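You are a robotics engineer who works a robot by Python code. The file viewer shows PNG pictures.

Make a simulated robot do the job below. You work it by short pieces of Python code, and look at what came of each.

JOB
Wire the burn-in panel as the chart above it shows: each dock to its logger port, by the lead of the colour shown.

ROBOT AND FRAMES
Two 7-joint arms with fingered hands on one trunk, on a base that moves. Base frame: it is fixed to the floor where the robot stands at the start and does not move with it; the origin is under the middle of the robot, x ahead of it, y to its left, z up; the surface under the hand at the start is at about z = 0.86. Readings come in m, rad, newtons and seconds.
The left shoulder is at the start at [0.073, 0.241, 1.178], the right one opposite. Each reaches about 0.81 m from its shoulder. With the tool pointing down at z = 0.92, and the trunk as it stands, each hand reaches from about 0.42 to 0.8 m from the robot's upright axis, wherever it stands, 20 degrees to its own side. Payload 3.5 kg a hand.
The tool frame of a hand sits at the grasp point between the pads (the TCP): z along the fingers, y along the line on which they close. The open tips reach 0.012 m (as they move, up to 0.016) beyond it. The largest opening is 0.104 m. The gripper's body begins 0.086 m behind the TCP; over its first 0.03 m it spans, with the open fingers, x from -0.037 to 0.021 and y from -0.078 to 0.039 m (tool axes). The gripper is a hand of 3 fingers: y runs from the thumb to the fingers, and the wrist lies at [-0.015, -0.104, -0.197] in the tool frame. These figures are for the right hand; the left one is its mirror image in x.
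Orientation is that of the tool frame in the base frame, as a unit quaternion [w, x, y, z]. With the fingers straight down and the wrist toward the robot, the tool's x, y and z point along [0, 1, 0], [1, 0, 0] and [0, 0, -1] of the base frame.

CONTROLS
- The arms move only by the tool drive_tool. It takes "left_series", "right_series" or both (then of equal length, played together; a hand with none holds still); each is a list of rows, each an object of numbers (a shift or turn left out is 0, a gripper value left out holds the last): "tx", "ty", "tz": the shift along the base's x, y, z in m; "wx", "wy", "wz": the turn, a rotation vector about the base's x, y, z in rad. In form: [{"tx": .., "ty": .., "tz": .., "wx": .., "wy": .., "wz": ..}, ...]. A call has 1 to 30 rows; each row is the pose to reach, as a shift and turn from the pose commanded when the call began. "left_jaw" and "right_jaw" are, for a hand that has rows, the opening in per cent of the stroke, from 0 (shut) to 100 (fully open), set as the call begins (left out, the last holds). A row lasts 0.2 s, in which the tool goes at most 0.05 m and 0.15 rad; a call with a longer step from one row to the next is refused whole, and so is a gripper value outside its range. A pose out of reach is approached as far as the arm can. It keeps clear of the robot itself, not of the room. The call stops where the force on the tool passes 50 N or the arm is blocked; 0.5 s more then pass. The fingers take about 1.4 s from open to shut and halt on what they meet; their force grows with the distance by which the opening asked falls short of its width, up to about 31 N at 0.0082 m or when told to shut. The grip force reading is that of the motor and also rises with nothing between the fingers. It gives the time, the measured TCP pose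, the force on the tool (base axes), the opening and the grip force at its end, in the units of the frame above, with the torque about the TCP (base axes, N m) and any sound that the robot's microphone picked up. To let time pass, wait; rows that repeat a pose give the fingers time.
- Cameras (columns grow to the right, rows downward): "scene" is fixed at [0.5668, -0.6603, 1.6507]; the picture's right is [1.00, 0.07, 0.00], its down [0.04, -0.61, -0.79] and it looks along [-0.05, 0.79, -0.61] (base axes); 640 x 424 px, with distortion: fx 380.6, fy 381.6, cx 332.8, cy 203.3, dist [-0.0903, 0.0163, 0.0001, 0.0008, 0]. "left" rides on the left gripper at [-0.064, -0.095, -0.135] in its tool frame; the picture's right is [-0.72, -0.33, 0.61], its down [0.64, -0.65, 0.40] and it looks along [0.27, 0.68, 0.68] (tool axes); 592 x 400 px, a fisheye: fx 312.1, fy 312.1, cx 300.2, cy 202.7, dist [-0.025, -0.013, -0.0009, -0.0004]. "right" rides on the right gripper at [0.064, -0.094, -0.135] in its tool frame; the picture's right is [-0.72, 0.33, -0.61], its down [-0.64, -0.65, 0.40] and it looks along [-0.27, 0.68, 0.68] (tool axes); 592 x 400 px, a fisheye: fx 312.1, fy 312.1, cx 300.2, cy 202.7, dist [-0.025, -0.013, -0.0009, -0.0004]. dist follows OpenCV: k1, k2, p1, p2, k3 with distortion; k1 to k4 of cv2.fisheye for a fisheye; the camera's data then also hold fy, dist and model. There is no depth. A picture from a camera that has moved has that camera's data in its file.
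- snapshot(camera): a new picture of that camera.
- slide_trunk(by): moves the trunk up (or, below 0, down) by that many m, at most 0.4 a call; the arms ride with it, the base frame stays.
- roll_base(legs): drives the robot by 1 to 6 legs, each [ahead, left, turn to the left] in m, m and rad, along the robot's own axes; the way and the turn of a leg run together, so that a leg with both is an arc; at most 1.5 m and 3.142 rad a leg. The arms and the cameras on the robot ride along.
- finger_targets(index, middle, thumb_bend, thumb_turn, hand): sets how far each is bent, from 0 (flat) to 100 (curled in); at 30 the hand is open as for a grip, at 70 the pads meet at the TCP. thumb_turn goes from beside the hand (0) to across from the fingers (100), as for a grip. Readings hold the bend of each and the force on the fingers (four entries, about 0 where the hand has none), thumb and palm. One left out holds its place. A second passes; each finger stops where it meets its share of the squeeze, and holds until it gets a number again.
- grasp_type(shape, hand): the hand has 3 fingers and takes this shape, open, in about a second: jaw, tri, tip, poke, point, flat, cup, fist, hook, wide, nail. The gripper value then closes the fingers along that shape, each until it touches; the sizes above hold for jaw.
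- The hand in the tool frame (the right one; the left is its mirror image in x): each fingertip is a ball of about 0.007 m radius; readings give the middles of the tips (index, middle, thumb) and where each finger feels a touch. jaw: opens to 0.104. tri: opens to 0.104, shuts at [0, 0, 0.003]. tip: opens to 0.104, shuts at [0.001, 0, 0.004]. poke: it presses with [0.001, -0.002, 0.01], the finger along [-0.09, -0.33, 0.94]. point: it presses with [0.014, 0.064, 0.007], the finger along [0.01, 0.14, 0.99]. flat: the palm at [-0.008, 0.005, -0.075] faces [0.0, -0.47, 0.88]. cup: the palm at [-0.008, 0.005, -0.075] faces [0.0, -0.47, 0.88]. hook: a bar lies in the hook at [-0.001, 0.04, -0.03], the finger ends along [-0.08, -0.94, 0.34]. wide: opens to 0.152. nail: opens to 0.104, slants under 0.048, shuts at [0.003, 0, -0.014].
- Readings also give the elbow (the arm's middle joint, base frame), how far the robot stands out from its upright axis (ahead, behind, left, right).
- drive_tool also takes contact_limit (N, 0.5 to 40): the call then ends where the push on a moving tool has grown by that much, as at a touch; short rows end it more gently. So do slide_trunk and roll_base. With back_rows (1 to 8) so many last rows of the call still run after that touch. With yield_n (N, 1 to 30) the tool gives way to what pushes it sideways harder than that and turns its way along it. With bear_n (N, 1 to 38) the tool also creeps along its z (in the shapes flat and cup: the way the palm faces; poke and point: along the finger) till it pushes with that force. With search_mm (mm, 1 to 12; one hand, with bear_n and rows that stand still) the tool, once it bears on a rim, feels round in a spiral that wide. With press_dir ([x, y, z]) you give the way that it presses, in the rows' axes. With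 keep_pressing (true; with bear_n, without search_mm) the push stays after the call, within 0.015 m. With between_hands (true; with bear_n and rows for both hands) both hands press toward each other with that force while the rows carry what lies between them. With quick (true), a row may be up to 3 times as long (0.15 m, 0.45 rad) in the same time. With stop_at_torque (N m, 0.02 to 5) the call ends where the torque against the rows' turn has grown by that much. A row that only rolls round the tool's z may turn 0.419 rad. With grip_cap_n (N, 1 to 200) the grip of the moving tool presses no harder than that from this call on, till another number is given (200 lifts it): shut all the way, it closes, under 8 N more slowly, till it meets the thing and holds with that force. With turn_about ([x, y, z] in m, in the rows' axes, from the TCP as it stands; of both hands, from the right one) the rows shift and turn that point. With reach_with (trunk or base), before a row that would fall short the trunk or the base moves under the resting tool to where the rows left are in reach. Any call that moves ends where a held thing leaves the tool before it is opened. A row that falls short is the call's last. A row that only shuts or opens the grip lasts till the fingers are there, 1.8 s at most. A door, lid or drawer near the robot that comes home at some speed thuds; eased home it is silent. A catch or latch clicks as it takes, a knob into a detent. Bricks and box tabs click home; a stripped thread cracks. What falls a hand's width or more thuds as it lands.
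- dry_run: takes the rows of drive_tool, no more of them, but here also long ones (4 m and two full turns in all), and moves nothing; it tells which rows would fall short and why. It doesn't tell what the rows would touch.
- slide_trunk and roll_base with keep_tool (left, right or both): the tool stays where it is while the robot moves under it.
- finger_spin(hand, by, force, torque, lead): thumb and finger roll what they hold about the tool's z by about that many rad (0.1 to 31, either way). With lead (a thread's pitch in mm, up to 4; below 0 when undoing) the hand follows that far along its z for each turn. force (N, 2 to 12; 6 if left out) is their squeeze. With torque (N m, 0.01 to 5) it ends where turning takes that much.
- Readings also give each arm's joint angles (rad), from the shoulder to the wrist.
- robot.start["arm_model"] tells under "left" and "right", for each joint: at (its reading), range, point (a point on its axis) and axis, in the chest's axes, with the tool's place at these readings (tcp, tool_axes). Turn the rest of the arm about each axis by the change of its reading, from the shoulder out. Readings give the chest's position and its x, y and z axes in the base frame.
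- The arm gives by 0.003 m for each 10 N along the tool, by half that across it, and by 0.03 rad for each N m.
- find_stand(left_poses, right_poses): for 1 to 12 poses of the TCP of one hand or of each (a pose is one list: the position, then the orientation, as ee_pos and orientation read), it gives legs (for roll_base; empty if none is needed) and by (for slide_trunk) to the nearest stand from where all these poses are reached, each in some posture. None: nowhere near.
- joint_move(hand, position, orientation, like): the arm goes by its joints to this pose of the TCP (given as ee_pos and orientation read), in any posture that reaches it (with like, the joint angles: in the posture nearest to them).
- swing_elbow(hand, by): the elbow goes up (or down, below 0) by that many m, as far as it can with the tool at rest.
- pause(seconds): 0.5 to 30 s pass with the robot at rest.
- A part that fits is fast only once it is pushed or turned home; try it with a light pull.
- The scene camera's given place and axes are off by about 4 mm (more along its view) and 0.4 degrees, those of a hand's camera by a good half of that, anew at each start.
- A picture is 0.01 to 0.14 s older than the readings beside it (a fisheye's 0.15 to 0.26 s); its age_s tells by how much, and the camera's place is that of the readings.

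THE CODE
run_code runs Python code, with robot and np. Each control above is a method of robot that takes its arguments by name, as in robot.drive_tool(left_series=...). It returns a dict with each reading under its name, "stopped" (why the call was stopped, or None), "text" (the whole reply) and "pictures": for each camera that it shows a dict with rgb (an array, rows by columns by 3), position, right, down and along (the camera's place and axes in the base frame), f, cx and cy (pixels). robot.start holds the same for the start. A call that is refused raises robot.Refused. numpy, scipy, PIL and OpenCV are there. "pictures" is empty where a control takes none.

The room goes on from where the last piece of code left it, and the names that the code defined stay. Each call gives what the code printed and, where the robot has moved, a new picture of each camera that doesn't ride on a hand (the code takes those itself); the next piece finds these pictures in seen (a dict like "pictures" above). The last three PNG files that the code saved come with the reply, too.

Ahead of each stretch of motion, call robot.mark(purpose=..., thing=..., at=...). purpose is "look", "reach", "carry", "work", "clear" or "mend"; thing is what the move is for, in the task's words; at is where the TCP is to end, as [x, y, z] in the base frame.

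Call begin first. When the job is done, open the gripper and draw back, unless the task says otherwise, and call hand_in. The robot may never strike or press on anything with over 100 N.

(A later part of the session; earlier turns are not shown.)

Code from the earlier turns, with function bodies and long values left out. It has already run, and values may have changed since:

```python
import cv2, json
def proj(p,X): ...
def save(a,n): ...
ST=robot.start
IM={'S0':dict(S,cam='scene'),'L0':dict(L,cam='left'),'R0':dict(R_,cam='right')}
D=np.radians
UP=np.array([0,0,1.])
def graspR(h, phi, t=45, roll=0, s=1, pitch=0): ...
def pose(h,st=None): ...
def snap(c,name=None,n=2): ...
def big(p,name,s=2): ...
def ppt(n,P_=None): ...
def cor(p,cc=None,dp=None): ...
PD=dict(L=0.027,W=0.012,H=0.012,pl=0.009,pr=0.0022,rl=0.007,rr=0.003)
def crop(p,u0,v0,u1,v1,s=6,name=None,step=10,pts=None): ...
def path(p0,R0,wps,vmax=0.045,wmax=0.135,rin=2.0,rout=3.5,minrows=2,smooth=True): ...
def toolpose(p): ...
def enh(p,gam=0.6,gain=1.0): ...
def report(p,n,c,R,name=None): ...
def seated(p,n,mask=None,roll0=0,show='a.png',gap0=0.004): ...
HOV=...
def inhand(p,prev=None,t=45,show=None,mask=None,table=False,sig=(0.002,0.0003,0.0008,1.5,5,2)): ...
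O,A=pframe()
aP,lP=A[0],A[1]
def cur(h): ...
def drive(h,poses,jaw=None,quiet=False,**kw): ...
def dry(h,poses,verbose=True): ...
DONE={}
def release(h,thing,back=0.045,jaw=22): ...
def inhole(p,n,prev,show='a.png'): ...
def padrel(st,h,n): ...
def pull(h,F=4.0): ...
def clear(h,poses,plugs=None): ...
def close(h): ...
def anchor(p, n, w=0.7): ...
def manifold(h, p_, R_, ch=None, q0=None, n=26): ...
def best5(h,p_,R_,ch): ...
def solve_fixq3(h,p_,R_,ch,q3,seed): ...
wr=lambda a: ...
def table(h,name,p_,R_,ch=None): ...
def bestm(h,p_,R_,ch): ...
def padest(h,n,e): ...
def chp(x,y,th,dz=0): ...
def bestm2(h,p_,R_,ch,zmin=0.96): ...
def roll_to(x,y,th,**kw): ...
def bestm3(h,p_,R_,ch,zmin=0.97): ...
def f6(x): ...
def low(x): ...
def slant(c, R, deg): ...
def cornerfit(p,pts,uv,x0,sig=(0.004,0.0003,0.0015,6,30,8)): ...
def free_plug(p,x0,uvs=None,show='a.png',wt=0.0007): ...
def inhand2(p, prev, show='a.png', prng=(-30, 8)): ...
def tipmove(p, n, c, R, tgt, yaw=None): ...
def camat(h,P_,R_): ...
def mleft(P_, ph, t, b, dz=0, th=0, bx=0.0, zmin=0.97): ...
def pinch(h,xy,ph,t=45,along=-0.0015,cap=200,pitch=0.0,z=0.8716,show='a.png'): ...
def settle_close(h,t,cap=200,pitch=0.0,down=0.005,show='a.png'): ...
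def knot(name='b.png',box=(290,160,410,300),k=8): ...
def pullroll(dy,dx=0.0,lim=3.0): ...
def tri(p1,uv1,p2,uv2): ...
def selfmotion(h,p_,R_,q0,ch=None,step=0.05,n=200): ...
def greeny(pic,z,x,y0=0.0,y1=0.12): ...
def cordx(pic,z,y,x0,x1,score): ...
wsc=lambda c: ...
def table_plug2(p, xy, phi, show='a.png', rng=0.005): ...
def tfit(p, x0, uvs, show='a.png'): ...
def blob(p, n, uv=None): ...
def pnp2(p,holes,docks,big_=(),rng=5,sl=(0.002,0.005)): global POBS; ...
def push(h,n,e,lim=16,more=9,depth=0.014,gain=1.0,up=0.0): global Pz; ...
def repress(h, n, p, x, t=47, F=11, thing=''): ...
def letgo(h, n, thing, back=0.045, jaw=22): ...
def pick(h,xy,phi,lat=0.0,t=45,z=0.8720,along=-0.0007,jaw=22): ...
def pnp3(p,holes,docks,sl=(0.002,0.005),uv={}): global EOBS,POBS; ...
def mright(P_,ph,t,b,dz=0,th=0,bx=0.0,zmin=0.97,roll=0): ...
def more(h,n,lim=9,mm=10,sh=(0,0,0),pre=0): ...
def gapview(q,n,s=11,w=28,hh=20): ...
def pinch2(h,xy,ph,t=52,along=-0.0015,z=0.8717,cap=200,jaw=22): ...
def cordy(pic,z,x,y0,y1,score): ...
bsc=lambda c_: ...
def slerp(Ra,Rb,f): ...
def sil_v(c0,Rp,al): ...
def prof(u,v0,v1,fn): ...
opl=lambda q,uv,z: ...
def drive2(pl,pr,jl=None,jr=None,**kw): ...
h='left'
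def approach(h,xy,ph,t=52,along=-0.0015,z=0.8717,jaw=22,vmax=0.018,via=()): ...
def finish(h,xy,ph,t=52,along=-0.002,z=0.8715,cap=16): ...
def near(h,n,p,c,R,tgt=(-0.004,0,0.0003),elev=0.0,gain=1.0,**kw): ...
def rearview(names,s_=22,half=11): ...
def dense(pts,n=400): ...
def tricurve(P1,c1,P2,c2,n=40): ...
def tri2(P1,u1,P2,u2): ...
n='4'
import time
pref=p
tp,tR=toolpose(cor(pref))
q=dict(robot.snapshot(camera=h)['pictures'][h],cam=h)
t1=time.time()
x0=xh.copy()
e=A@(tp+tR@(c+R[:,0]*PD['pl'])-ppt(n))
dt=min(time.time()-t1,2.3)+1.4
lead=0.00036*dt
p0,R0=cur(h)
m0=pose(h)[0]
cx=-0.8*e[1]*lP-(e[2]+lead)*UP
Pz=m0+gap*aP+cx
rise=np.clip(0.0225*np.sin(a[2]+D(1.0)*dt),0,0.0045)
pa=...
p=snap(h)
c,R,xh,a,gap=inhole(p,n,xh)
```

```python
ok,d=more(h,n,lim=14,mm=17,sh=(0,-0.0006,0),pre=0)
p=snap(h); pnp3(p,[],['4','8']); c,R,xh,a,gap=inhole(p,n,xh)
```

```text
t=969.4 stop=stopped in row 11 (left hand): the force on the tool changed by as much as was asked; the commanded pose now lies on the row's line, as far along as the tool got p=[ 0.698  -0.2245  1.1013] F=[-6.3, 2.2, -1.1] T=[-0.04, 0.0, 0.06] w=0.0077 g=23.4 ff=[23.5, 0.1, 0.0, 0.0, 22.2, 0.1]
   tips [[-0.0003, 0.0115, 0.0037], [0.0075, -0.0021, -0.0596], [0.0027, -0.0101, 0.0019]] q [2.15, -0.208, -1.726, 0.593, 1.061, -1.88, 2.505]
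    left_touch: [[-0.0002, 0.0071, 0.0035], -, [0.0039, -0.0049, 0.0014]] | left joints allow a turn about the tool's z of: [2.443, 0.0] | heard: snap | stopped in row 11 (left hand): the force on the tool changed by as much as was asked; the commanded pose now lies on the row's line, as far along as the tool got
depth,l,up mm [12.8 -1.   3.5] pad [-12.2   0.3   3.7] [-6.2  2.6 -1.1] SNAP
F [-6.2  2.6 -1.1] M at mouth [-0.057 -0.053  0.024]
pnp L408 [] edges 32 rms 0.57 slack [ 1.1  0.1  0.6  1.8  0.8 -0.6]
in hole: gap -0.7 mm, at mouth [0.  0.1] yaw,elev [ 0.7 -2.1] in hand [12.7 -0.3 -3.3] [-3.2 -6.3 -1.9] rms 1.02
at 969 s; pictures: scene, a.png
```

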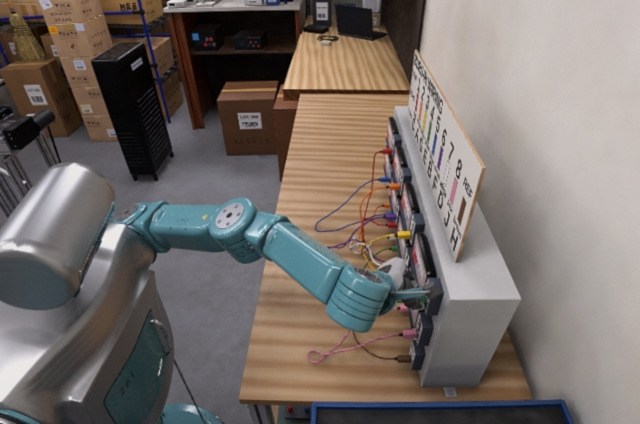

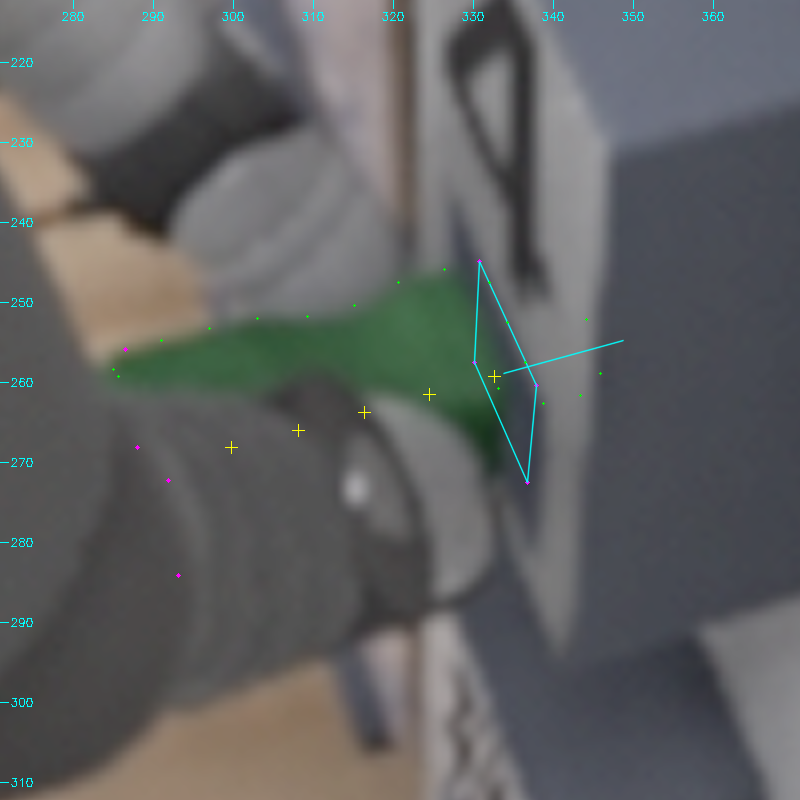

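```python
pb_=p; f=pull(h,2.5)
p=snap(h); pnp3(p,[],['4','8'])
b1=crop(enh(pb_),275,225,365,295,s=9,pts=[proj(cor(pb_),ppt(n))]); b2=crop(enh(p),275,225,365,295,s=9,pts=[proj(cor(p),ppt(n))]); save(np.vstack([b1,b2]),'b.png')
```

```text
pull: cmd 4.3 mm, moved 1.5 mm, force along 2.4 N [ 2.4 -1.2  0.9] None []
pnp L409 [] edges 30 rms 0.64 slack [ 1.1  0.4  0.4  0.8  0.5 -1.1]
at 970 s; pictures: scene, b.png
```

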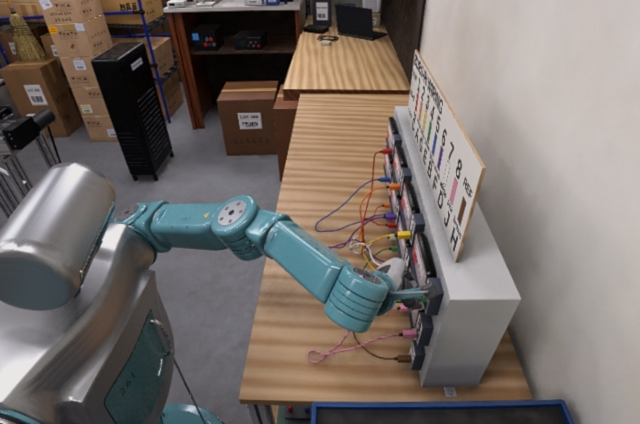

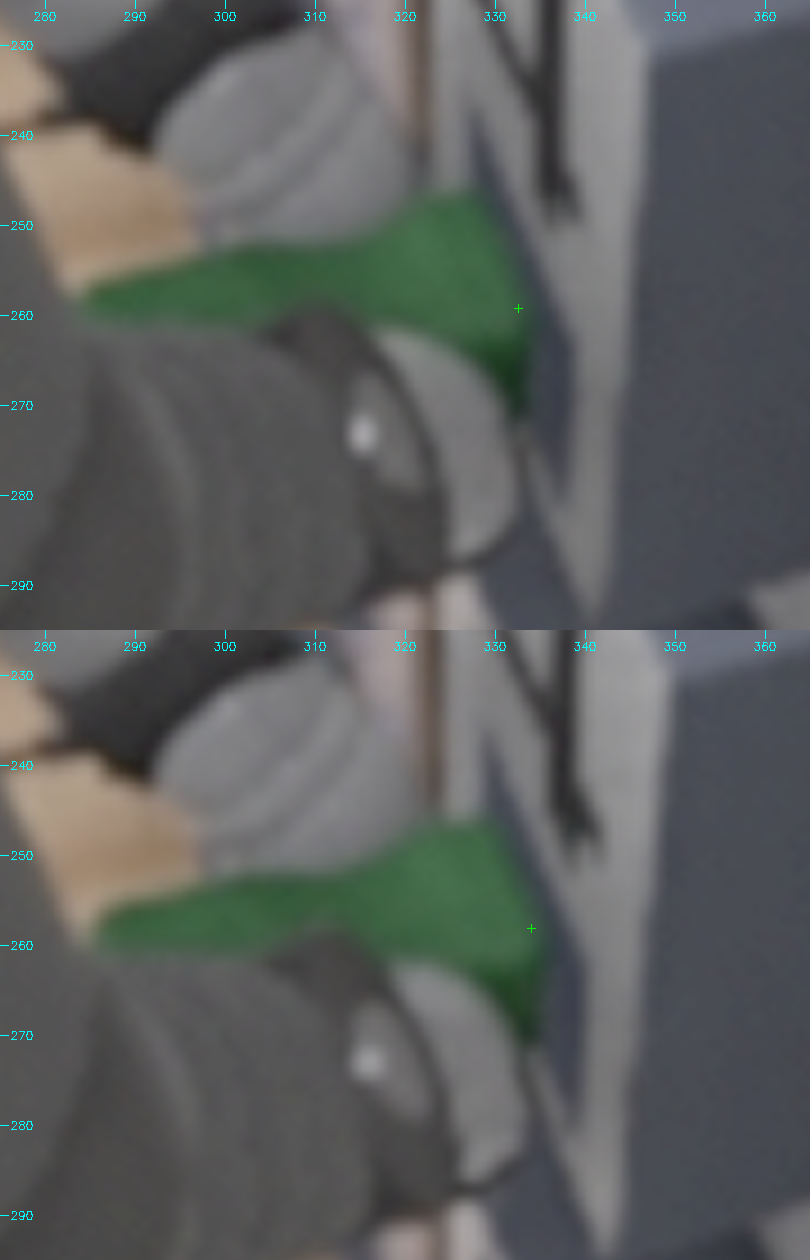

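```python
release(h,'green plug'); p=snap(h,n=3); pnp3(p,[],['4','8']); x,b=seated(p,n,HOV[h],0,gap0=0.0015,show='a.png'); big(p,'b.png'); DONE['4']=x
```

```text
t=972.1 stop=None p=[ 0.6682 -0.227   1.1376] F=[1.1, -0.1, -1.1] T=[-0.01, -0.05, -0.02] w=0.0205 g=0.2 ff=[0.1, 0.0, 0.0, 0.1, 0.0, 0.0]
   tips [[0.0001, 0.0197, 0.0044], [0.0089, -0.0042, -0.048], [0.0005, -0.0193, 0.0027]] q [2.229, -0.134, -1.665, 0.784, 1.087, -1.998, 2.562]
    left joints allow a turn about the tool's z of: [2.618, -0.175]
pnp L410 [] edges 20 rms 0.69 slack [ 1.8  0.7 -0.  -1.   3.  -1.3]
seated 4 gap,l,up mm [-3.32  0.69  0.43] deg [-1.7 -0.2  0.6] sd [0.21 0.23 0.35] [1.3 2.1 1.3] rms 1.12
at 972 s; pictures: scene, a.png, b.png
```

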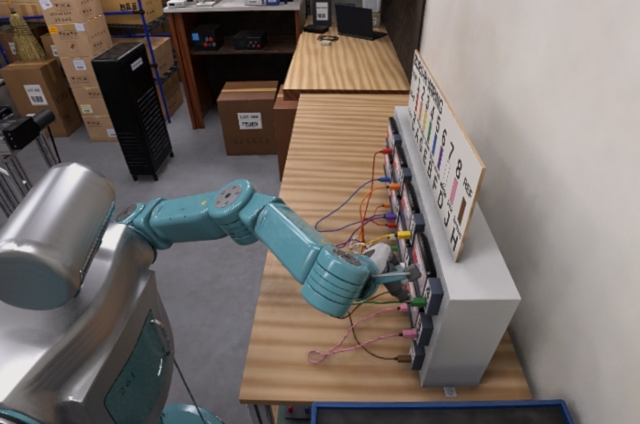

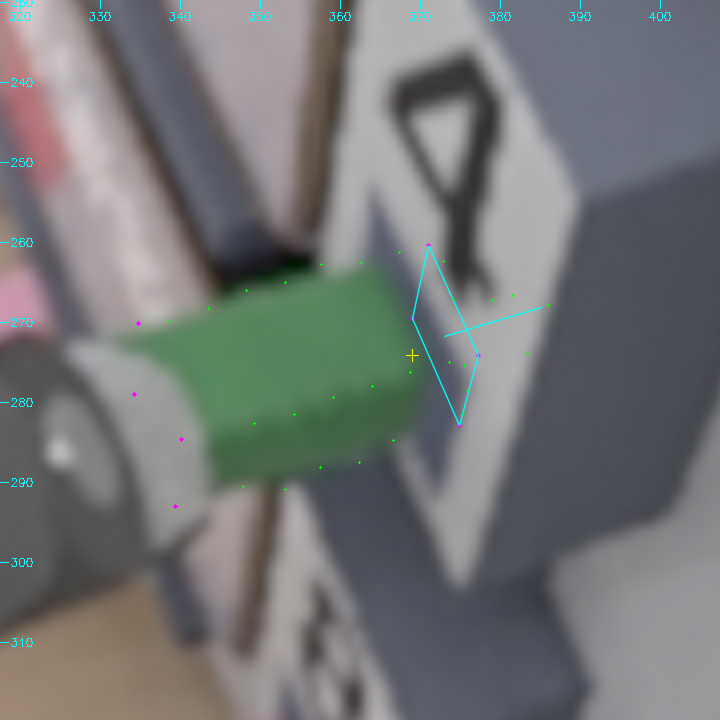

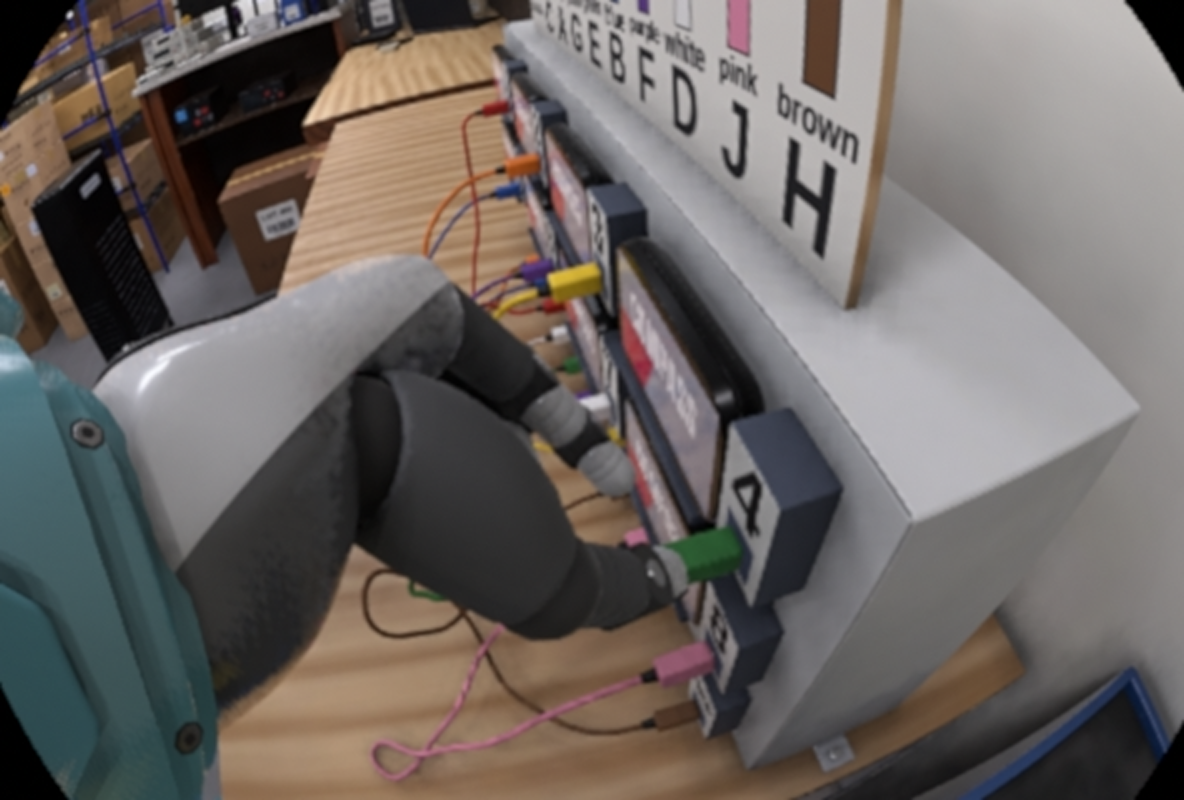

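```python
allS=['A','B','C','D','E','F','G','H','J','1','2','3','4','5','6','7','8','REF']
pc=cor(p); tp,tR=toolpose(pc)
def virt(P_,R_):
    q=dict(pc); M=R_@tR.T; q['position']=P_+M@(pc['position']-tp)
    for k in('right','down','along'): q[k]=M@pc[k]
    return q
msk=HOV['left']; print(type(msk),np.shape(msk))
p0,R0=cur(h)
for P_,ph,t in [([0.46,0.06,1.03],-75,45),([0.46,0.06,1.0],-60,40),([0.47,0.0,1.0],-65,40),([0.48,-0.05,0.98],-65,45),([0.45,0.0,0.97],-65,45),([0.45,0.08,0.97],-70,45)]:
    P_=np.array(P_); R_=graspR(h,ph,t); q=virt(P_,R_); uv=proj(q,np.array([ppt(k)-0.014*aP for k in allS]))
    vis=[k for k,u in zip(allS,uv) if 3<u[0]<589 and 3<u[1]<397 and np.hypot(u[0]-300,u[1]-202)<315 and (cv2.pointPolygonTest(np.array(msk,np.float32),(float(u[0]),float(u[1])),False)<0 if np.ndim(msk)==2 and np.shape(msk)[1]==2 else not msk[int(u[1]),int(u[0])])]
    print(P_,ph,t,vis,mleft(P_,ph,t,-0.32))
```

```text
<class 'numpy.ndarray'> (400, 592)
[0.46 0.06 1.03] -75 45 ['F', 'G', 'H', 'J', '1', '2', '3', '4', '5', '6', '7', '8', 'REF'] 0.44 [ 1.31  1.9  -1.    2.07 -1.02  0.67 -2.56] el [ 0.04 -0.21  1.15]
[0.46 0.06 1.  ] -60 40 ['D', 'E', 'F', 'G', 'H', 'J', '1', '2', '3', '4', '5', '6', '7', '8', 'REF'] 0.23 [ 1.25  1.95 -1.    2.29 -1.68  0.61 -1.83] el [ 0.03 -0.21  1.16]
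[0.47 0.   1.  ] -65 40 ['F', 'G', 'H', 'J', '1', '2', '3', '4', '5', '6', '7', '8', 'REF'] 0.15 [ 0.83  1.92 -0.6   2.36 -1.82  0.55 -1.6 ] el [ 0.07 -0.21  1.18]
[ 0.48 -0.05  0.98] -65 45 ['A', 'G', 'H', 'J', '1', '2', '4', '5', '6', '7', '8', 'REF'] 0.08 [ 0.81  1.71 -0.6   2.44 -2.16  0.67 -1.29] el [ 0.11 -0.22  1.13]
[0.45 0.   0.97] -65 45 ['A', 'B', 'E', 'F', 'G', 'H', 'J', '1', '4', '5', '6', '7', '8', 'REF'] 0.09 [ 1.07  1.94 -1.    2.42 -2.    0.4  -1.51] el [ 0.05 -0.21  1.17]
[0.45 0.08 0.97] -70 45 ['D', 'E', 'F', 'G', 'H', 'J', '1', '3', '4', '5', '6', '7', '8', 'REF'] 0.39 [ 1.41  1.95 -1.3   2.12 -1.11  0.49 -2.58] el [ 0.02 -0.21  1.14]
at 972 s; pictures: none, as the robot has not moved
```

```python
s=snap('scene',n=14); sc=cor(s)
Sn=[k for k in IM if IM[k]['cam']=='scene']; print(len(Sn),Sn[-30:])
tk=[k for k in ST if 'time' in k.lower() or k=='t']; print(tk)
def relief(q,nn):
    u=proj(sc,ppt(nn)-0.0315*aP); g=q['rgb'].astype(np.float32); m=g.max(2)
    pa=cv2.getRectSubPix(m,(9,7),(float(u[0]),float(u[1]+0.4))); big_=cv2.resize(pa,None,fx=8,fy=8,interpolation=cv2.INTER_CUBIC); big_=cv2.GaussianBlur(big_,(0,0),4)
    sub=big_[14:42,16:56]; i,j=np.unravel_index(sub.argmin(),sub.shape); return (j+16-35.5)/8,(i+14-27.5)/8,sub.min()
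sel=Sn[-60::4]+[Sn[-1]]
print('pic  ',' '.join('%6s'%k for k in allS))
for k in sel:
    print('%-5s'%k,' '.join(('%6.2f'%relief(IM[k],nn)[0]) if relief(IM[k],nn)[2]<62 else '     -' for nn in allS))
o=rearview(allS,s_=14); o=[x[:166,:306] for x in o]; save(np.vstack([np.hstack(o[i:i+3]) for i in range(0,18,3)]),'a.png')
```

```text
101 ['S304', 'S308', 'S310', 'S314', 'S315', 'S322', 'S327', 'S331', 'S333', 'S340', 'S341', 'S348', 'S351', 'S352', 'S355', 'S360', 'S362', 'S364', 'S368', 'S370', 'S372', 'S374', 'S376', 'S384', 'S387', 'S389', 'S394', 'S399', 'S402', 'S411']
['t']
pic        A      B      C      D      E      F      G      H      J      1      2      3      4      5      6      7      8    REF
S212       -      -      -  -0.06   0.31      -      -   0.44  -0.19      -      -      -      -      -      -      -  -0.56  -0.06
S221       -      -      -      -   0.31      -      -   0.44      -      -      -      -      -      -      -      -  -0.56  -0.06
S231       -      -      -      -   0.44      -      -   0.44      -      -      -      -      -      -      -      -  -0.56  -0.06
S239       -   0.56      -      -   0.31      -      -   0.44      -      -      -      -      -      -   0.94      -  -0.56  -0.06
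S251       -      -      -      -   0.44      -      -   0.44      -      -      -      -      -      -      -      -  -0.56  -0.06
S263       -      -      -      -   0.44      -      -   0.44      -      -      -      -      -      -      -      -  -0.56  -0.06
S278       -      -      -      -   0.56   0.19      -   0.44  -0.19      -      -      -      -      -      -      -  -0.56  -0.06
S290       -      -      -      -   0.44      -      -   0.44      -      -      -      -      -      -      -      -  -0.56  -0.06
S310       -  -0.19      -      -   0.69   0.44      -   0.44      -      -      -      -      -      -   0.19      -  -0.56   0.06
S327       -  -0.44   0.19      -   0.56      -      -   0.44      -      -  -2.44      -  -0.31   0.06   0.06      -  -0.56  -0.06
S341       -  -0.31      -      -   0.56      -      -   0.31      -      -      -      -  -0.31   0.31   0.06      -  -0.56  -0.06
S355       -  -0.31      -      -   0.56      -  -0.44   0.31  -0.19      -      -      -  -1.31      -   0.06      -  -0.56  -0.06
S368       -  -0.31      -      -   0.56   0.19  -0.19   0.31      -      -      -      -      -      -   0.06  -0.44  -0.56  -0.06
S376       -   0.81   1.69   2.44   0.56   0.19  -0.19   0.44  -0.06      -      -  -2.44  -0.44      -  -2.44  -0.44  -0.56  -0.06
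S394       -  -0.19      -      -   0.44   0.31      -   0.31      -      -      -  -0.31      -      -   0.19  -0.44  -0.81  -0.06
S411       -  -0.19      -      -      -  -0.56      -  -2.44  -0.19      -      -  -0.44  -2.44      -   0.19   2.44  -0.81   0.06
at 972 s; pictures: a.png
```

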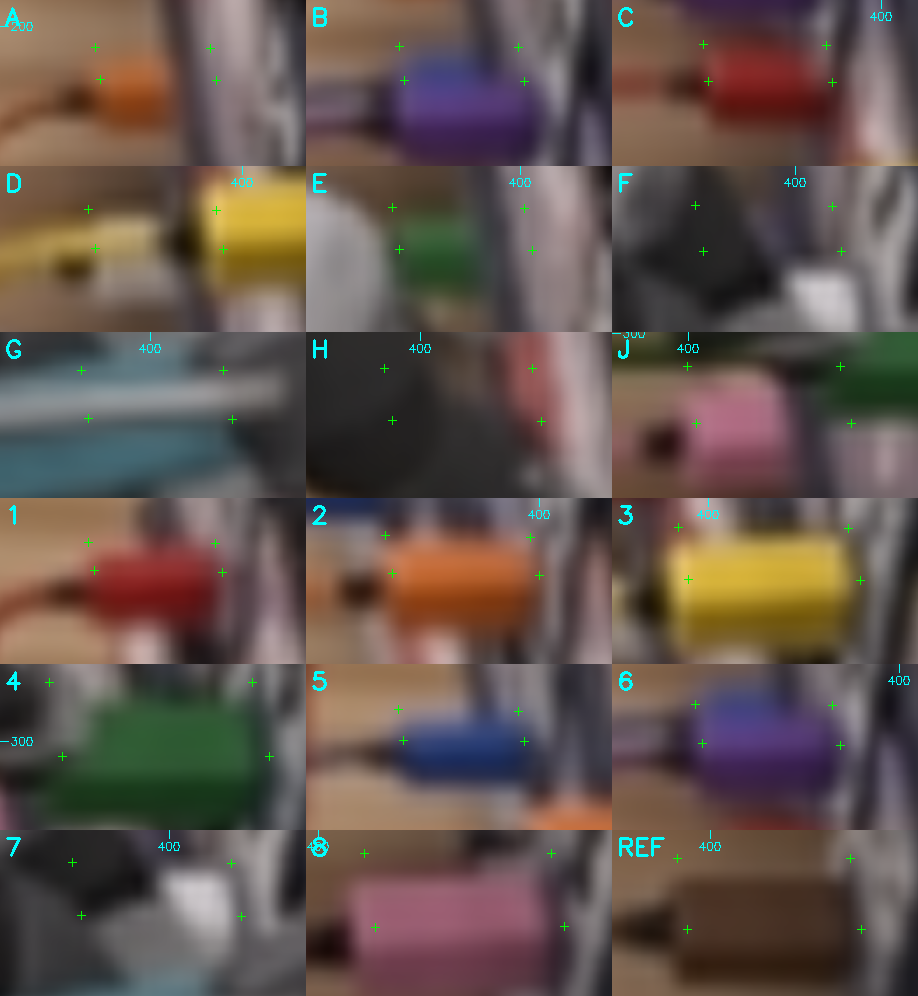

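```python
o=[]
for k in ['L403','L405','L408','L409','L410']:
    q=IM[k]; x8,b=seated(q,'8',HOV[h],-10,gap0=0.001,show=None); o.append(b[:720,:720])
save(np.hstack([o[0],o[-1]]),'a.png')
def edgeprof(q,nn,dv=(-1,0,1)):
    u=proj(sc,ppt(nn)-0.0277*aP); g=q['rgb'].astype(np.float32)
    return cv2.getRectSubPix(g,(25,5),(float(u[0]+5),float(u[1]))).mean(0)
for k in ['S322','S341','S364','S384','S387','S389','S394','S399','S402','S411']:
    pr_=edgeprof(IM[k],'8'); r_=pr_[:,0]; lo=r_[2:7].min(); hi=np.median(r_[9:15]); i=np.argmin(r_[2:7])+2
    while r_[i]<(lo+hi)/2: i+=1
    print(k,round(i-1+((lo+hi)/2-r_[i-1])/(r_[i]-r_[i-1]),2),r_[2:23].round(0).astype(int).tolist())
o=[crop(IM[k],392,323,422,343,s=22,step=5) for k in ['S384','S394','S402','S411']]; save(np.vstack([np.hstack(o[:2]),np.hstack(o[2:])]),'b.png')
```

```text
seated 8 gap,l,up mm [ 1.67 -0.28 -0.09] deg [ -1.9  -8.8 -10. ] sd [0.12 0.19 0.37] [0.6 1.  1.3] rms 0.73
seated 8 gap,l,up mm [ 1.94 -0.05  0.  ] deg [  0.7  -4.6 -10.6] sd [0.09 0.19 0.37] [0.6 0.9 1.3] rms 0.75
seated 8 gap,l,up mm [1.73 0.34 0.15] deg [  0.2  -7.3 -10.1] sd [0.13 0.19 0.37] [0.8 1.5 1.3] rms 0.78
seated 8 gap,l,up mm [ 2.   -0.38 -0.12] deg [ -0.5  -6.7 -11.2] sd [0.09 0.2  0.37] [0.6 1.  1.4] rms 0.77
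seated 8 gap,l,up mm [1.75 0.7  0.23] deg [ 1.  -6.1 -9.8] sd [0.11 0.2  0.38] [0.7 1.1 1.4] rms 0.87
S322 6.6 [137, 104, 87, 87, 111, 164, 199, 200, 199, 199, 198, 196, 192, 187, 184, 183, 181, 169, 139, 107, 114]
S341 6.55 [136, 104, 86, 87, 111, 161, 192, 191, 190, 190, 190, 188, 183, 179, 177, 176, 174, 164, 134, 103, 109]
S364 6.64 [137, 105, 87, 88, 110, 161, 198, 199, 198, 198, 197, 195, 190, 186, 184, 182, 180, 169, 138, 104, 110]
S384 6.6 [133, 102, 84, 85, 107, 158, 193, 193, 192, 192, 191, 188, 183, 178, 176, 174, 172, 162, 132, 100, 106]
S387 6.62 [132, 101, 83, 84, 107, 160, 198, 199, 198, 197, 197, 194, 191, 187, 184, 182, 180, 169, 138, 104, 110]
S389 6.59 [135, 103, 85, 87, 110, 163, 199, 199, 198, 198, 197, 195, 191, 186, 184, 182, 180, 169, 138, 105, 110]
S394 6.09 [128, 112, 103, 109, 150, 198, 205, 204, 205, 205, 204, 202, 197, 192, 190, 188, 184, 164, 119, 90, 107]
S399 6.08 [126, 110, 100, 107, 148, 197, 204, 204, 205, 205, 204, 201, 197, 192, 189, 187, 183, 164, 121, 91, 107]
S402 6.03 [102, 87, 81, 90, 133, 184, 189, 189, 189, 188, 188, 185, 182, 177, 174, 173, 170, 153, 113, 84, 98]
S411 6.15 [98, 86, 80, 82, 108, 143, 148, 147, 147, 147, 148, 147, 143, 140, 139, 138, 136, 122, 91, 71, 86]
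at 972 s; pictures: a.png, b.png
```

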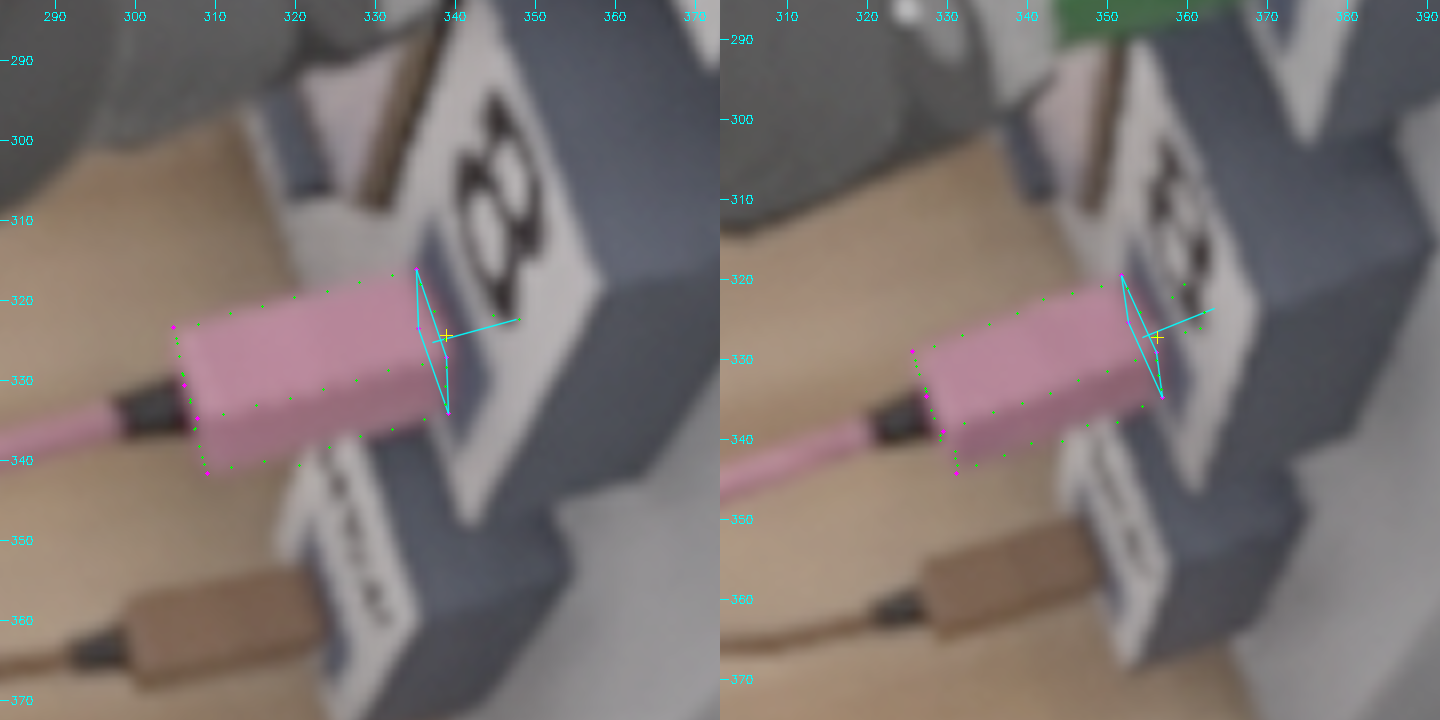

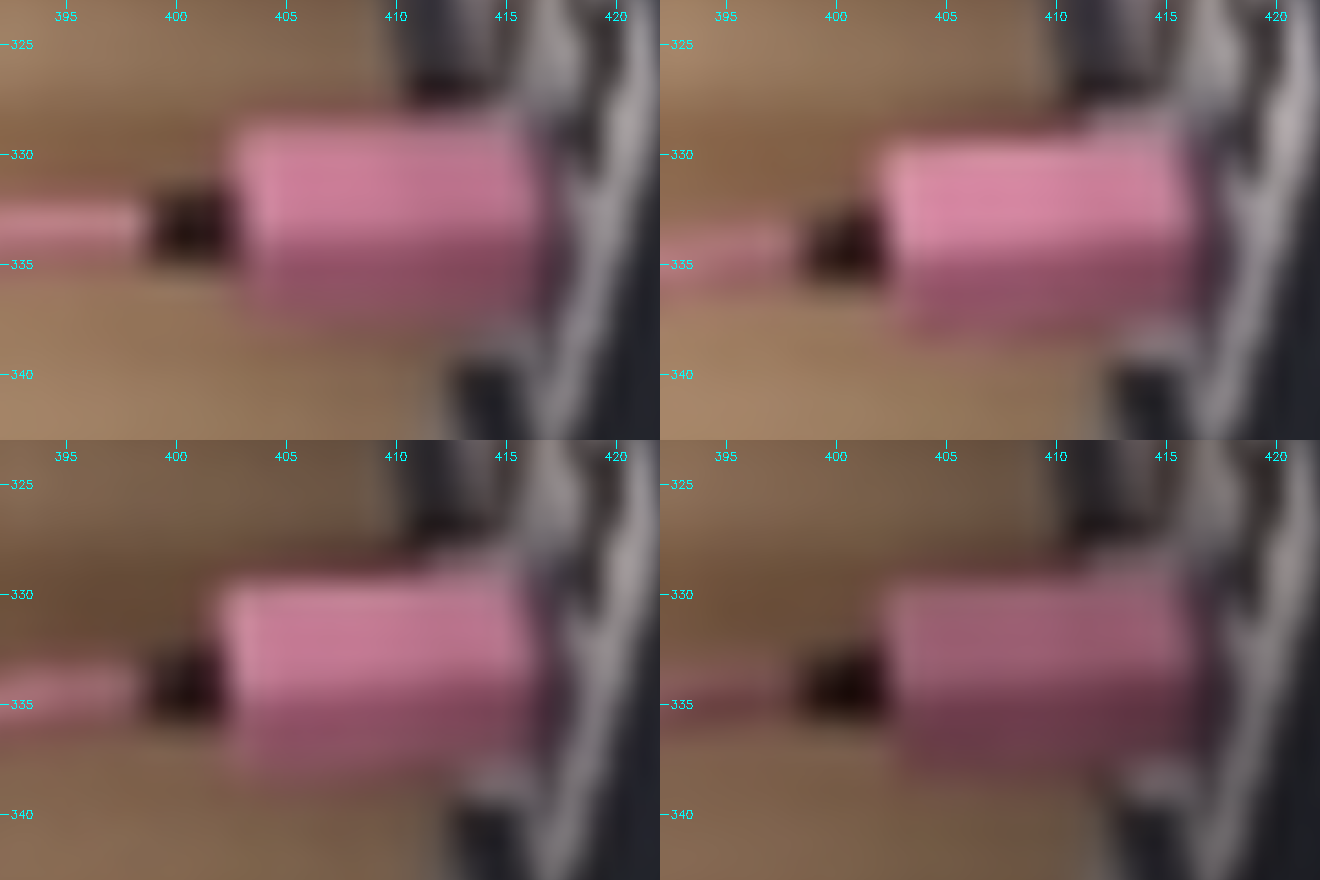

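```python
def shift(qa,qb,nn,w=7,hh=5):
    # sub-pixel shift of the plug's rear end between two scene pictures
    u=proj(sc,ppt(nn)-0.0285*aP)+[0,0.4]; best=None
    A_=cv2.getRectSubPix(qa['rgb'].astype(np.float32),(w,hh),(float(u[0]),float(u[1]))); A_=A_/A_.mean(); res=[]
    for dx in np.arange(-1.6,1.61,0.05):
        for dy in np.arange(-1.2,1.21,0.1):
            B_=cv2.getRectSubPix(qb['rgb'].astype(np.float32),(w,hh),(float(u[0]+dx),float(u[1]+dy))); res.append((np.sqrt(((A_-B_/B_.mean())**2).mean()),dx,dy))
    return min(res)
seq=['S278','S290','S310','S322','S333','S341','S352','S364','S368','S374','S384','S387','S389','S394','S399','S402','S411']
ref={k:'S384' for k in allS}; ref.update({'6':'S364','B':'S364','2':'S364','D':'S364','1':'S364','A':'S364','C':'S364','5':'S364','4':'S411'})
print('pic  ',' '.join('%11s'%k for k in allS))
for k in seq:
    row=[]
    for nn in allS:
        e_,dx,dy=shift(IM[ref[nn]],IM[k],nn); row.append('%5.2f,%5.2f'%(dx,dy) if e_<0.09 else '          -')
    print(k,' ',' '.join(row))
```

```text
pic             A           B           C           D           E           F           G           H           J           1           2           3           4           5           6           7           8         REF
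S278    0.15, 0.10           - -0.05, 0.00           -           -           -           -  0.05, 0.10 -0.10, 0.10  0.25,-0.40           -           -           - -0.10, 0.00           -           -  0.00, 0.00 -0.05, 0.00
S290    0.00, 0.00           - -0.05, 0.00  0.05, 0.00           -           -  0.05, 0.20  0.10, 0.10 -0.05, 0.10  0.15,-0.40           -           -           - -0.20, 0.00           -           -  0.00, 0.00  0.00, 0.00
S310   -0.10, 0.00  0.05, 0.10  0.00, 0.00  0.00, 0.10  0.05, 0.10           - -0.05,-0.20  0.05, 0.00  0.00, 0.00 -0.15, 0.10           -           -           -           -  0.05, 0.00           -  0.00, 0.00  0.05, 0.00
S322   -0.05, 0.00  0.10, 0.00 -0.05, 0.00  0.00, 0.00  0.00, 0.10           - -0.10,-0.20  0.15, 0.10  0.05, 0.10 -0.05, 0.00           -           -           -  0.60, 0.10  0.05, 0.00           -  0.00, 0.00  0.00, 0.00
S333    0.00, 0.00 -0.15, 0.10  0.00, 0.00 -0.05, 0.10  0.00, 0.10           - -0.10,-0.20  0.15, 0.10 -0.05, 0.10  0.20, 0.00           -           -           -           - -0.15, 0.20           - -0.05, 0.00  0.05, 0.00
S341   -0.05,-0.10 -0.15, 0.00  0.00, 0.00  0.00, 0.10  0.00, 0.10           - -0.10,-0.20  0.05, 0.00 -0.05, 0.10  0.15, 0.00  0.00, 0.00           -           -           - -0.15, 0.10           - -0.05, 0.00  0.00, 0.00
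S352   -0.15, 0.00  0.00, 0.00  0.00, 0.00 -0.05, 0.00 -0.05, 0.00           - -0.05,-0.20  0.00, 0.00 -0.05, 0.10  0.05, 0.00  0.00, 0.00           -           - -0.05, 0.00 -0.05, 0.00           - -0.05, 0.00  0.00, 0.00
S364    0.00, 0.00  0.00, 0.00  0.00, 0.00  0.00, 0.00 -0.10, 0.00 -0.15, 0.10 -0.05,-0.10 -0.10, 0.00 -0.05, 0.10  0.00, 0.00  0.00, 0.00           -           -  0.00, 0.00  0.00, 0.00  0.05, 0.10  0.05, 0.00  0.00, 0.00
S368    0.15, 0.30  0.00, 0.00  0.05, 0.00  0.05, 0.00  0.00, 0.00 -0.20, 0.10  0.00,-0.10  0.00, 0.00 -0.05, 0.10  0.00, 0.00  0.05, 0.00           -           -  0.05, 0.00  0.00, 0.00  0.00, 0.20  0.00, 0.00  0.00, 0.00
S374    0.55, 0.70  0.05, 0.10  0.05, 0.10  0.05, 0.00 -0.10,-0.10  0.05,-0.20  0.10,-0.10  0.10, 0.00 -0.05, 0.10  0.00, 0.00  0.00, 0.00           -           -  0.05, 0.00  0.05, 0.00  0.00, 0.10  0.00, 0.00  0.05, 0.00
S384             -           -           -           -  0.00, 0.00  0.00, 0.00  0.00, 0.00  0.00, 0.00  0.00, 0.00  0.10,-0.10  0.10,-0.20  0.00, 0.00           - -0.05, 0.00           -  0.00, 0.00  0.00, 0.00  0.00, 0.00
S387   -0.25, 0.00  0.10, 0.00  0.00, 0.10           - -0.05, 0.00  0.05,-0.20  0.05, 0.00 -0.10, 0.00  0.00, 0.00  0.05, 0.00  0.00, 0.00 -0.10, 0.00           - -0.05, 0.00  0.10, 0.00  0.00, 0.10  0.00, 0.00  0.00, 0.00
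S389   -0.25, 0.00  0.10, 0.00  0.00, 0.10           - -0.05, 0.00  0.00,-0.10  0.05, 0.00 -0.10, 0.00 -0.05, 0.10  0.05, 0.00  0.00, 0.00 -0.10, 0.00           - -0.05, 0.00  0.10, 0.00  0.00, 0.00  0.00, 0.00  0.00, 0.00
S394   -0.25, 0.00  0.05, 0.00  0.00, 0.10           - -0.10, 0.00  0.00,-0.10  0.05, 0.00 -0.10, 0.00  0.00, 0.30  0.10,-0.10  0.00, 0.00 -0.10, 0.00           - -0.05, 0.00  0.05, 0.00  0.00, 0.10 -0.45, 0.90  0.00, 0.00
S399   -0.20, 0.00  0.10, 0.00 -0.05, 0.00           -  0.00, 0.00  0.05,-0.20  0.10, 0.00 -0.10,-0.10  0.05, 0.30  0.10,-0.10  0.00, 0.00 -0.10, 0.00           - -0.05, 0.00  0.10, 0.00  0.00, 0.10 -0.45, 0.90  0.00, 0.00
S402   -0.25, 0.10  0.10, 0.00  0.00, 0.10           - -0.15, 0.00  0.00,-0.20  0.05, 0.00 -0.20, 0.00  0.00, 0.30  0.10,-0.10  0.05, 0.00 -0.15,-0.10           -  0.00, 0.00  0.10, 0.00  0.00, 0.00 -0.45, 0.90 -0.10,-0.10
S411   -0.25, 0.00  0.15, 0.00  0.00, 0.00           -           -           -           -           -  0.00, 0.20  0.05,-0.10  0.00, 0.00 -0.15,-0.10  0.00, 0.00 -0.05, 0.00  0.10, 0.00           - -0.40, 0.90  0.10, 0.00
at 972 s; pictures: none, as the robot has not moved
```

```python
p0,R0=cur(h); R1=graspR(h,0,50); P1=np.array([0.60,-0.295,1.085])
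pa=path(p0,R0,[(np.array([0.635,-0.245,1.145]),slerp(R0,R1,0.3)),(P1,R1)],vmax=0.022); r=dry(h,pa)
if 'every row' in r['text']:
    robot.mark(purpose='mend',thing='pink plug in dock 8',at=P1.tolist()); drive(h,pa); print(ST['left_elbow'])
    p=snap(h,n=3); big(p,'a.png'); s=snap('scene',n=8); crop(s,290,190,450,380,s=6,name='b.png'); pr=snap('right',n=4); big(pr,'c.png')
```

```text
left hand would fall short: row 6, 7, 8, 9, 10 (row 6: joint 6, 7 at its end (1 is at the shoulder); short by 0.011 m and 0.017 rad; another posture of the arm reaches the last pose; with reach_with the robot looks for a place from which the rows are in reach)
at 972 s; pictures: scene
```

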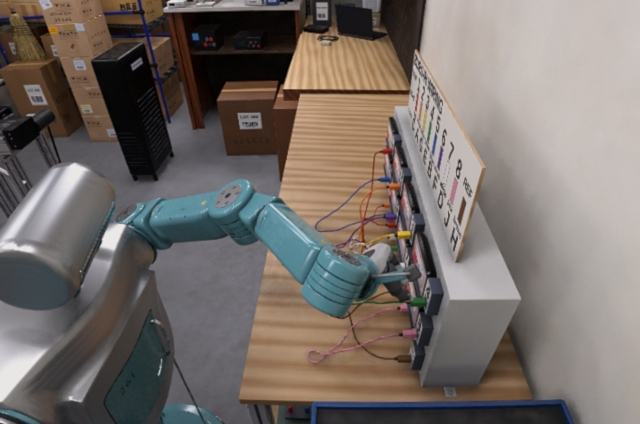

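```python
pr=snap('right',n=8); big(pr,'a.png'); u=proj(cor(pr),ppt('8')); print(u); crop(pr,0,70,110,230,s=7,name='b.png'); s=snap('scene',n=8); crop(s,290,240,450,380,s=7,name='c.png')
```

```text
[ 40.2259 124.7982]
at 972 s; pictures: a.png, b.png, c.png
```

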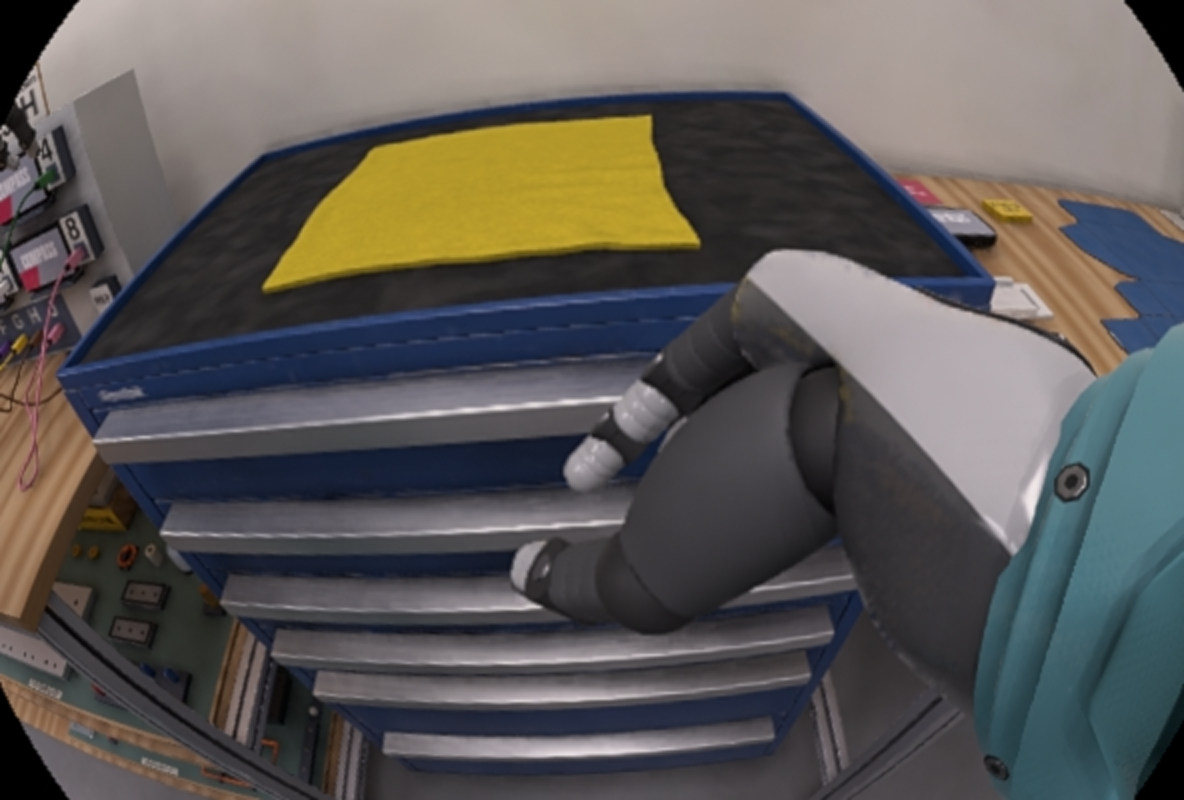

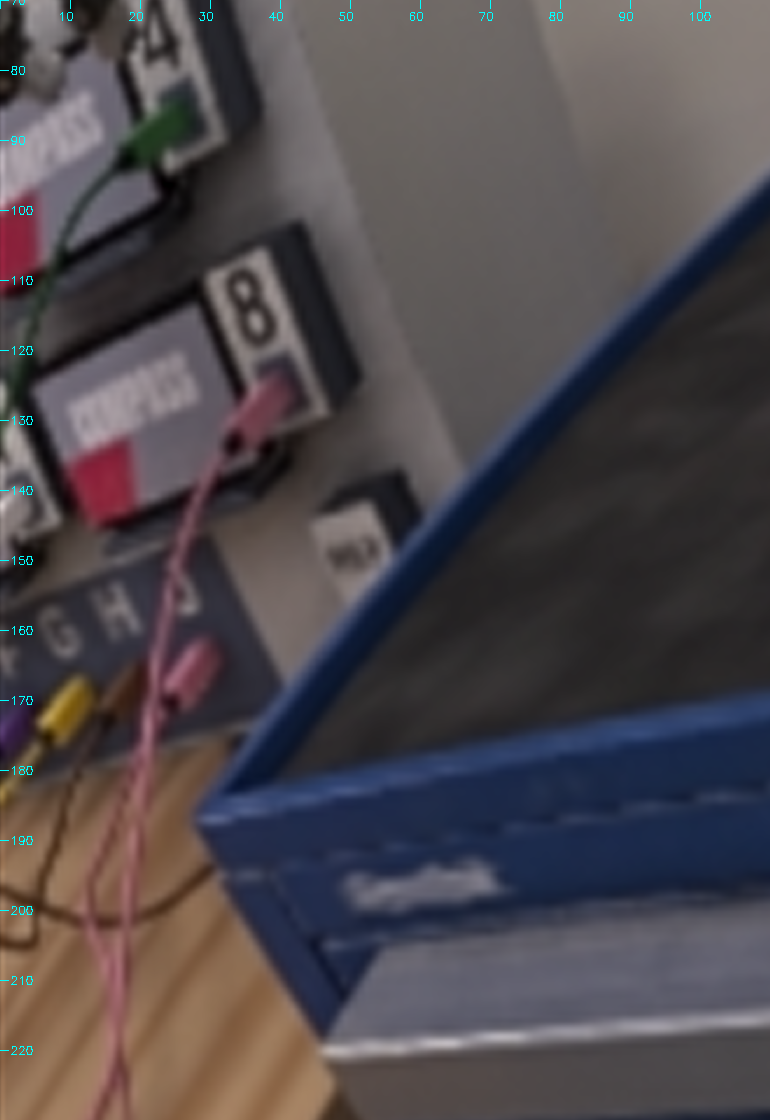

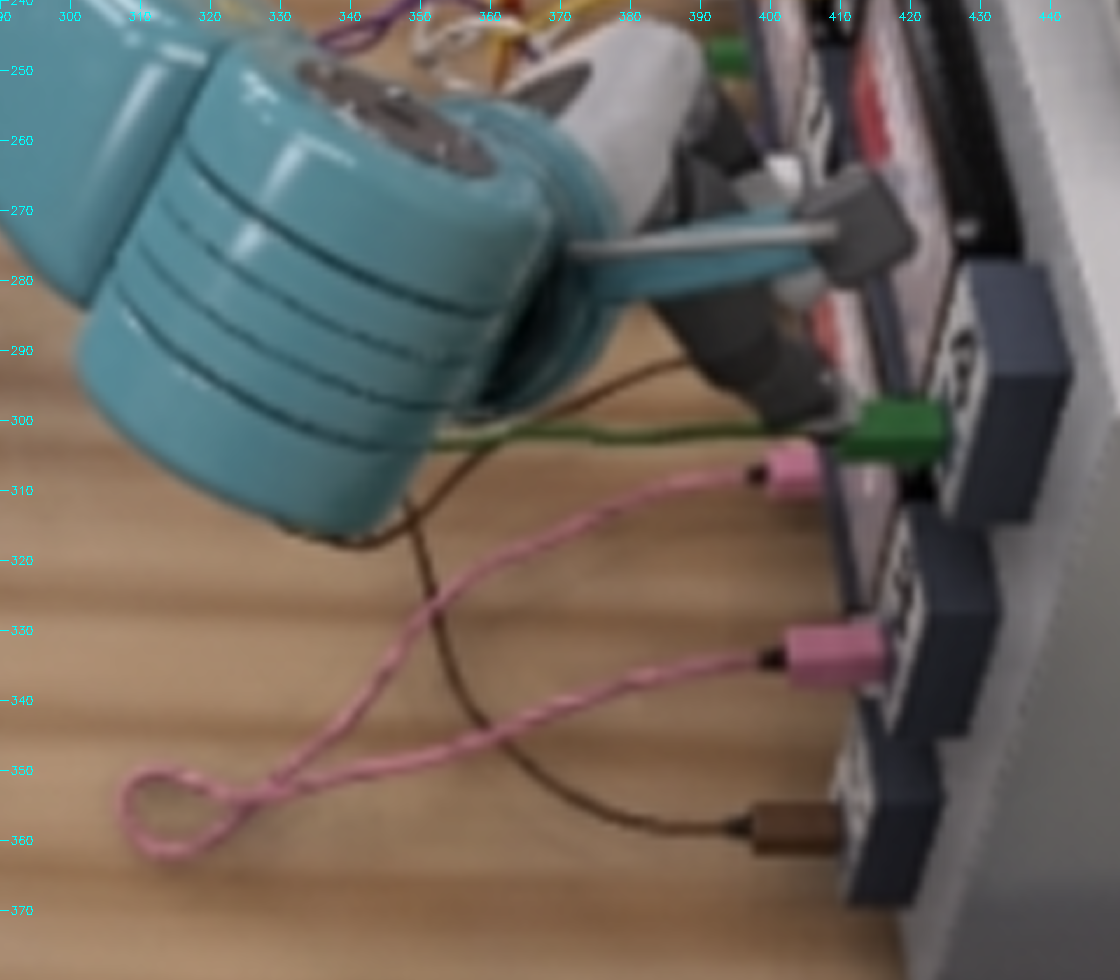

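```python
ks=['S310','S322','S341','S352','S364','S368','S372','S374','S387','S394','S402','S411']
o=[crop(IM[k],376,199,394,211,s=22,step=5) for k in ks]
for b_,k in zip(o,ks): cv2.putText(b_,k,(5,250),0,0.7,(0,255,255),2)
save(np.vstack([np.hstack(o[i:i+3]) for i in range(0,12,3)]),'a.png')
for k in ks:
    g=IM[k]['rgb'].astype(np.float32); sub=g[200:211,379:391]; org=sub[...,0]-sub[...,1]; bg=np.median(org[0]); w=np.clip(org-bg-8,0,None)[:,5:]; 
    lum=sub.sum(2); bl=np.median(lum[0]); dk=np.clip(bl*0.8-sub[...,0]*2.6,0,None)[2:9,1:6]
    print(k,'orange sum %.0f u %.2f v %.2f'%(w.sum(),384+(w.sum(0)*np.arange(7)).sum()/w.sum(),200+(w.sum(1)*np.arange(11)).sum()/w.sum()),'R row',g[203:207,381:390,0].mean(0).round(0).astype(int).tolist())
```

```text
S310 orange sum 668 u 386.61 v 204.65 R row [118, 102, 98, 117, 139, 146, 147, 142, 126]
S322 orange sum 712 u 386.48 v 204.51 R row [128, 108, 101, 122, 146, 154, 151, 142, 125]
S341 orange sum 441 u 386.47 v 204.33 R row [107, 93, 86, 102, 116, 120, 121, 117, 102]
S352 orange sum 730 u 386.49 v 204.52 R row [126, 107, 102, 126, 148, 154, 152, 145, 127]
S364 orange sum 646 u 386.58 v 204.59 R row [125, 106, 99, 118, 140, 146, 146, 142, 125]
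S368 orange sum 560 u 386.63 v 204.76 R row [128, 112, 103, 116, 138, 144, 143, 137, 120]
S372 orange sum 596 u 386.61 v 204.66 R row [130, 115, 105, 116, 140, 147, 146, 140, 122]
S374 orange sum 573 u 386.61 v 204.84 R row [138, 122, 108, 117, 141, 147, 145, 139, 122]
S387 orange sum 649 u 386.49 v 204.61 R row [120, 106, 104, 126, 143, 146, 144, 139, 123]
S394 orange sum 655 u 386.51 v 204.62 R row [120, 106, 104, 126, 144, 146, 146, 141, 124]
S402 orange sum 735 u 386.51 v 204.55 R row [120, 106, 104, 128, 148, 153, 152, 146, 129]
S411 orange sum 731 u 386.53 v 204.63 R row [123, 108, 106, 130, 149, 154, 153, 148, 130]
at 972 s; pictures: a.png
```

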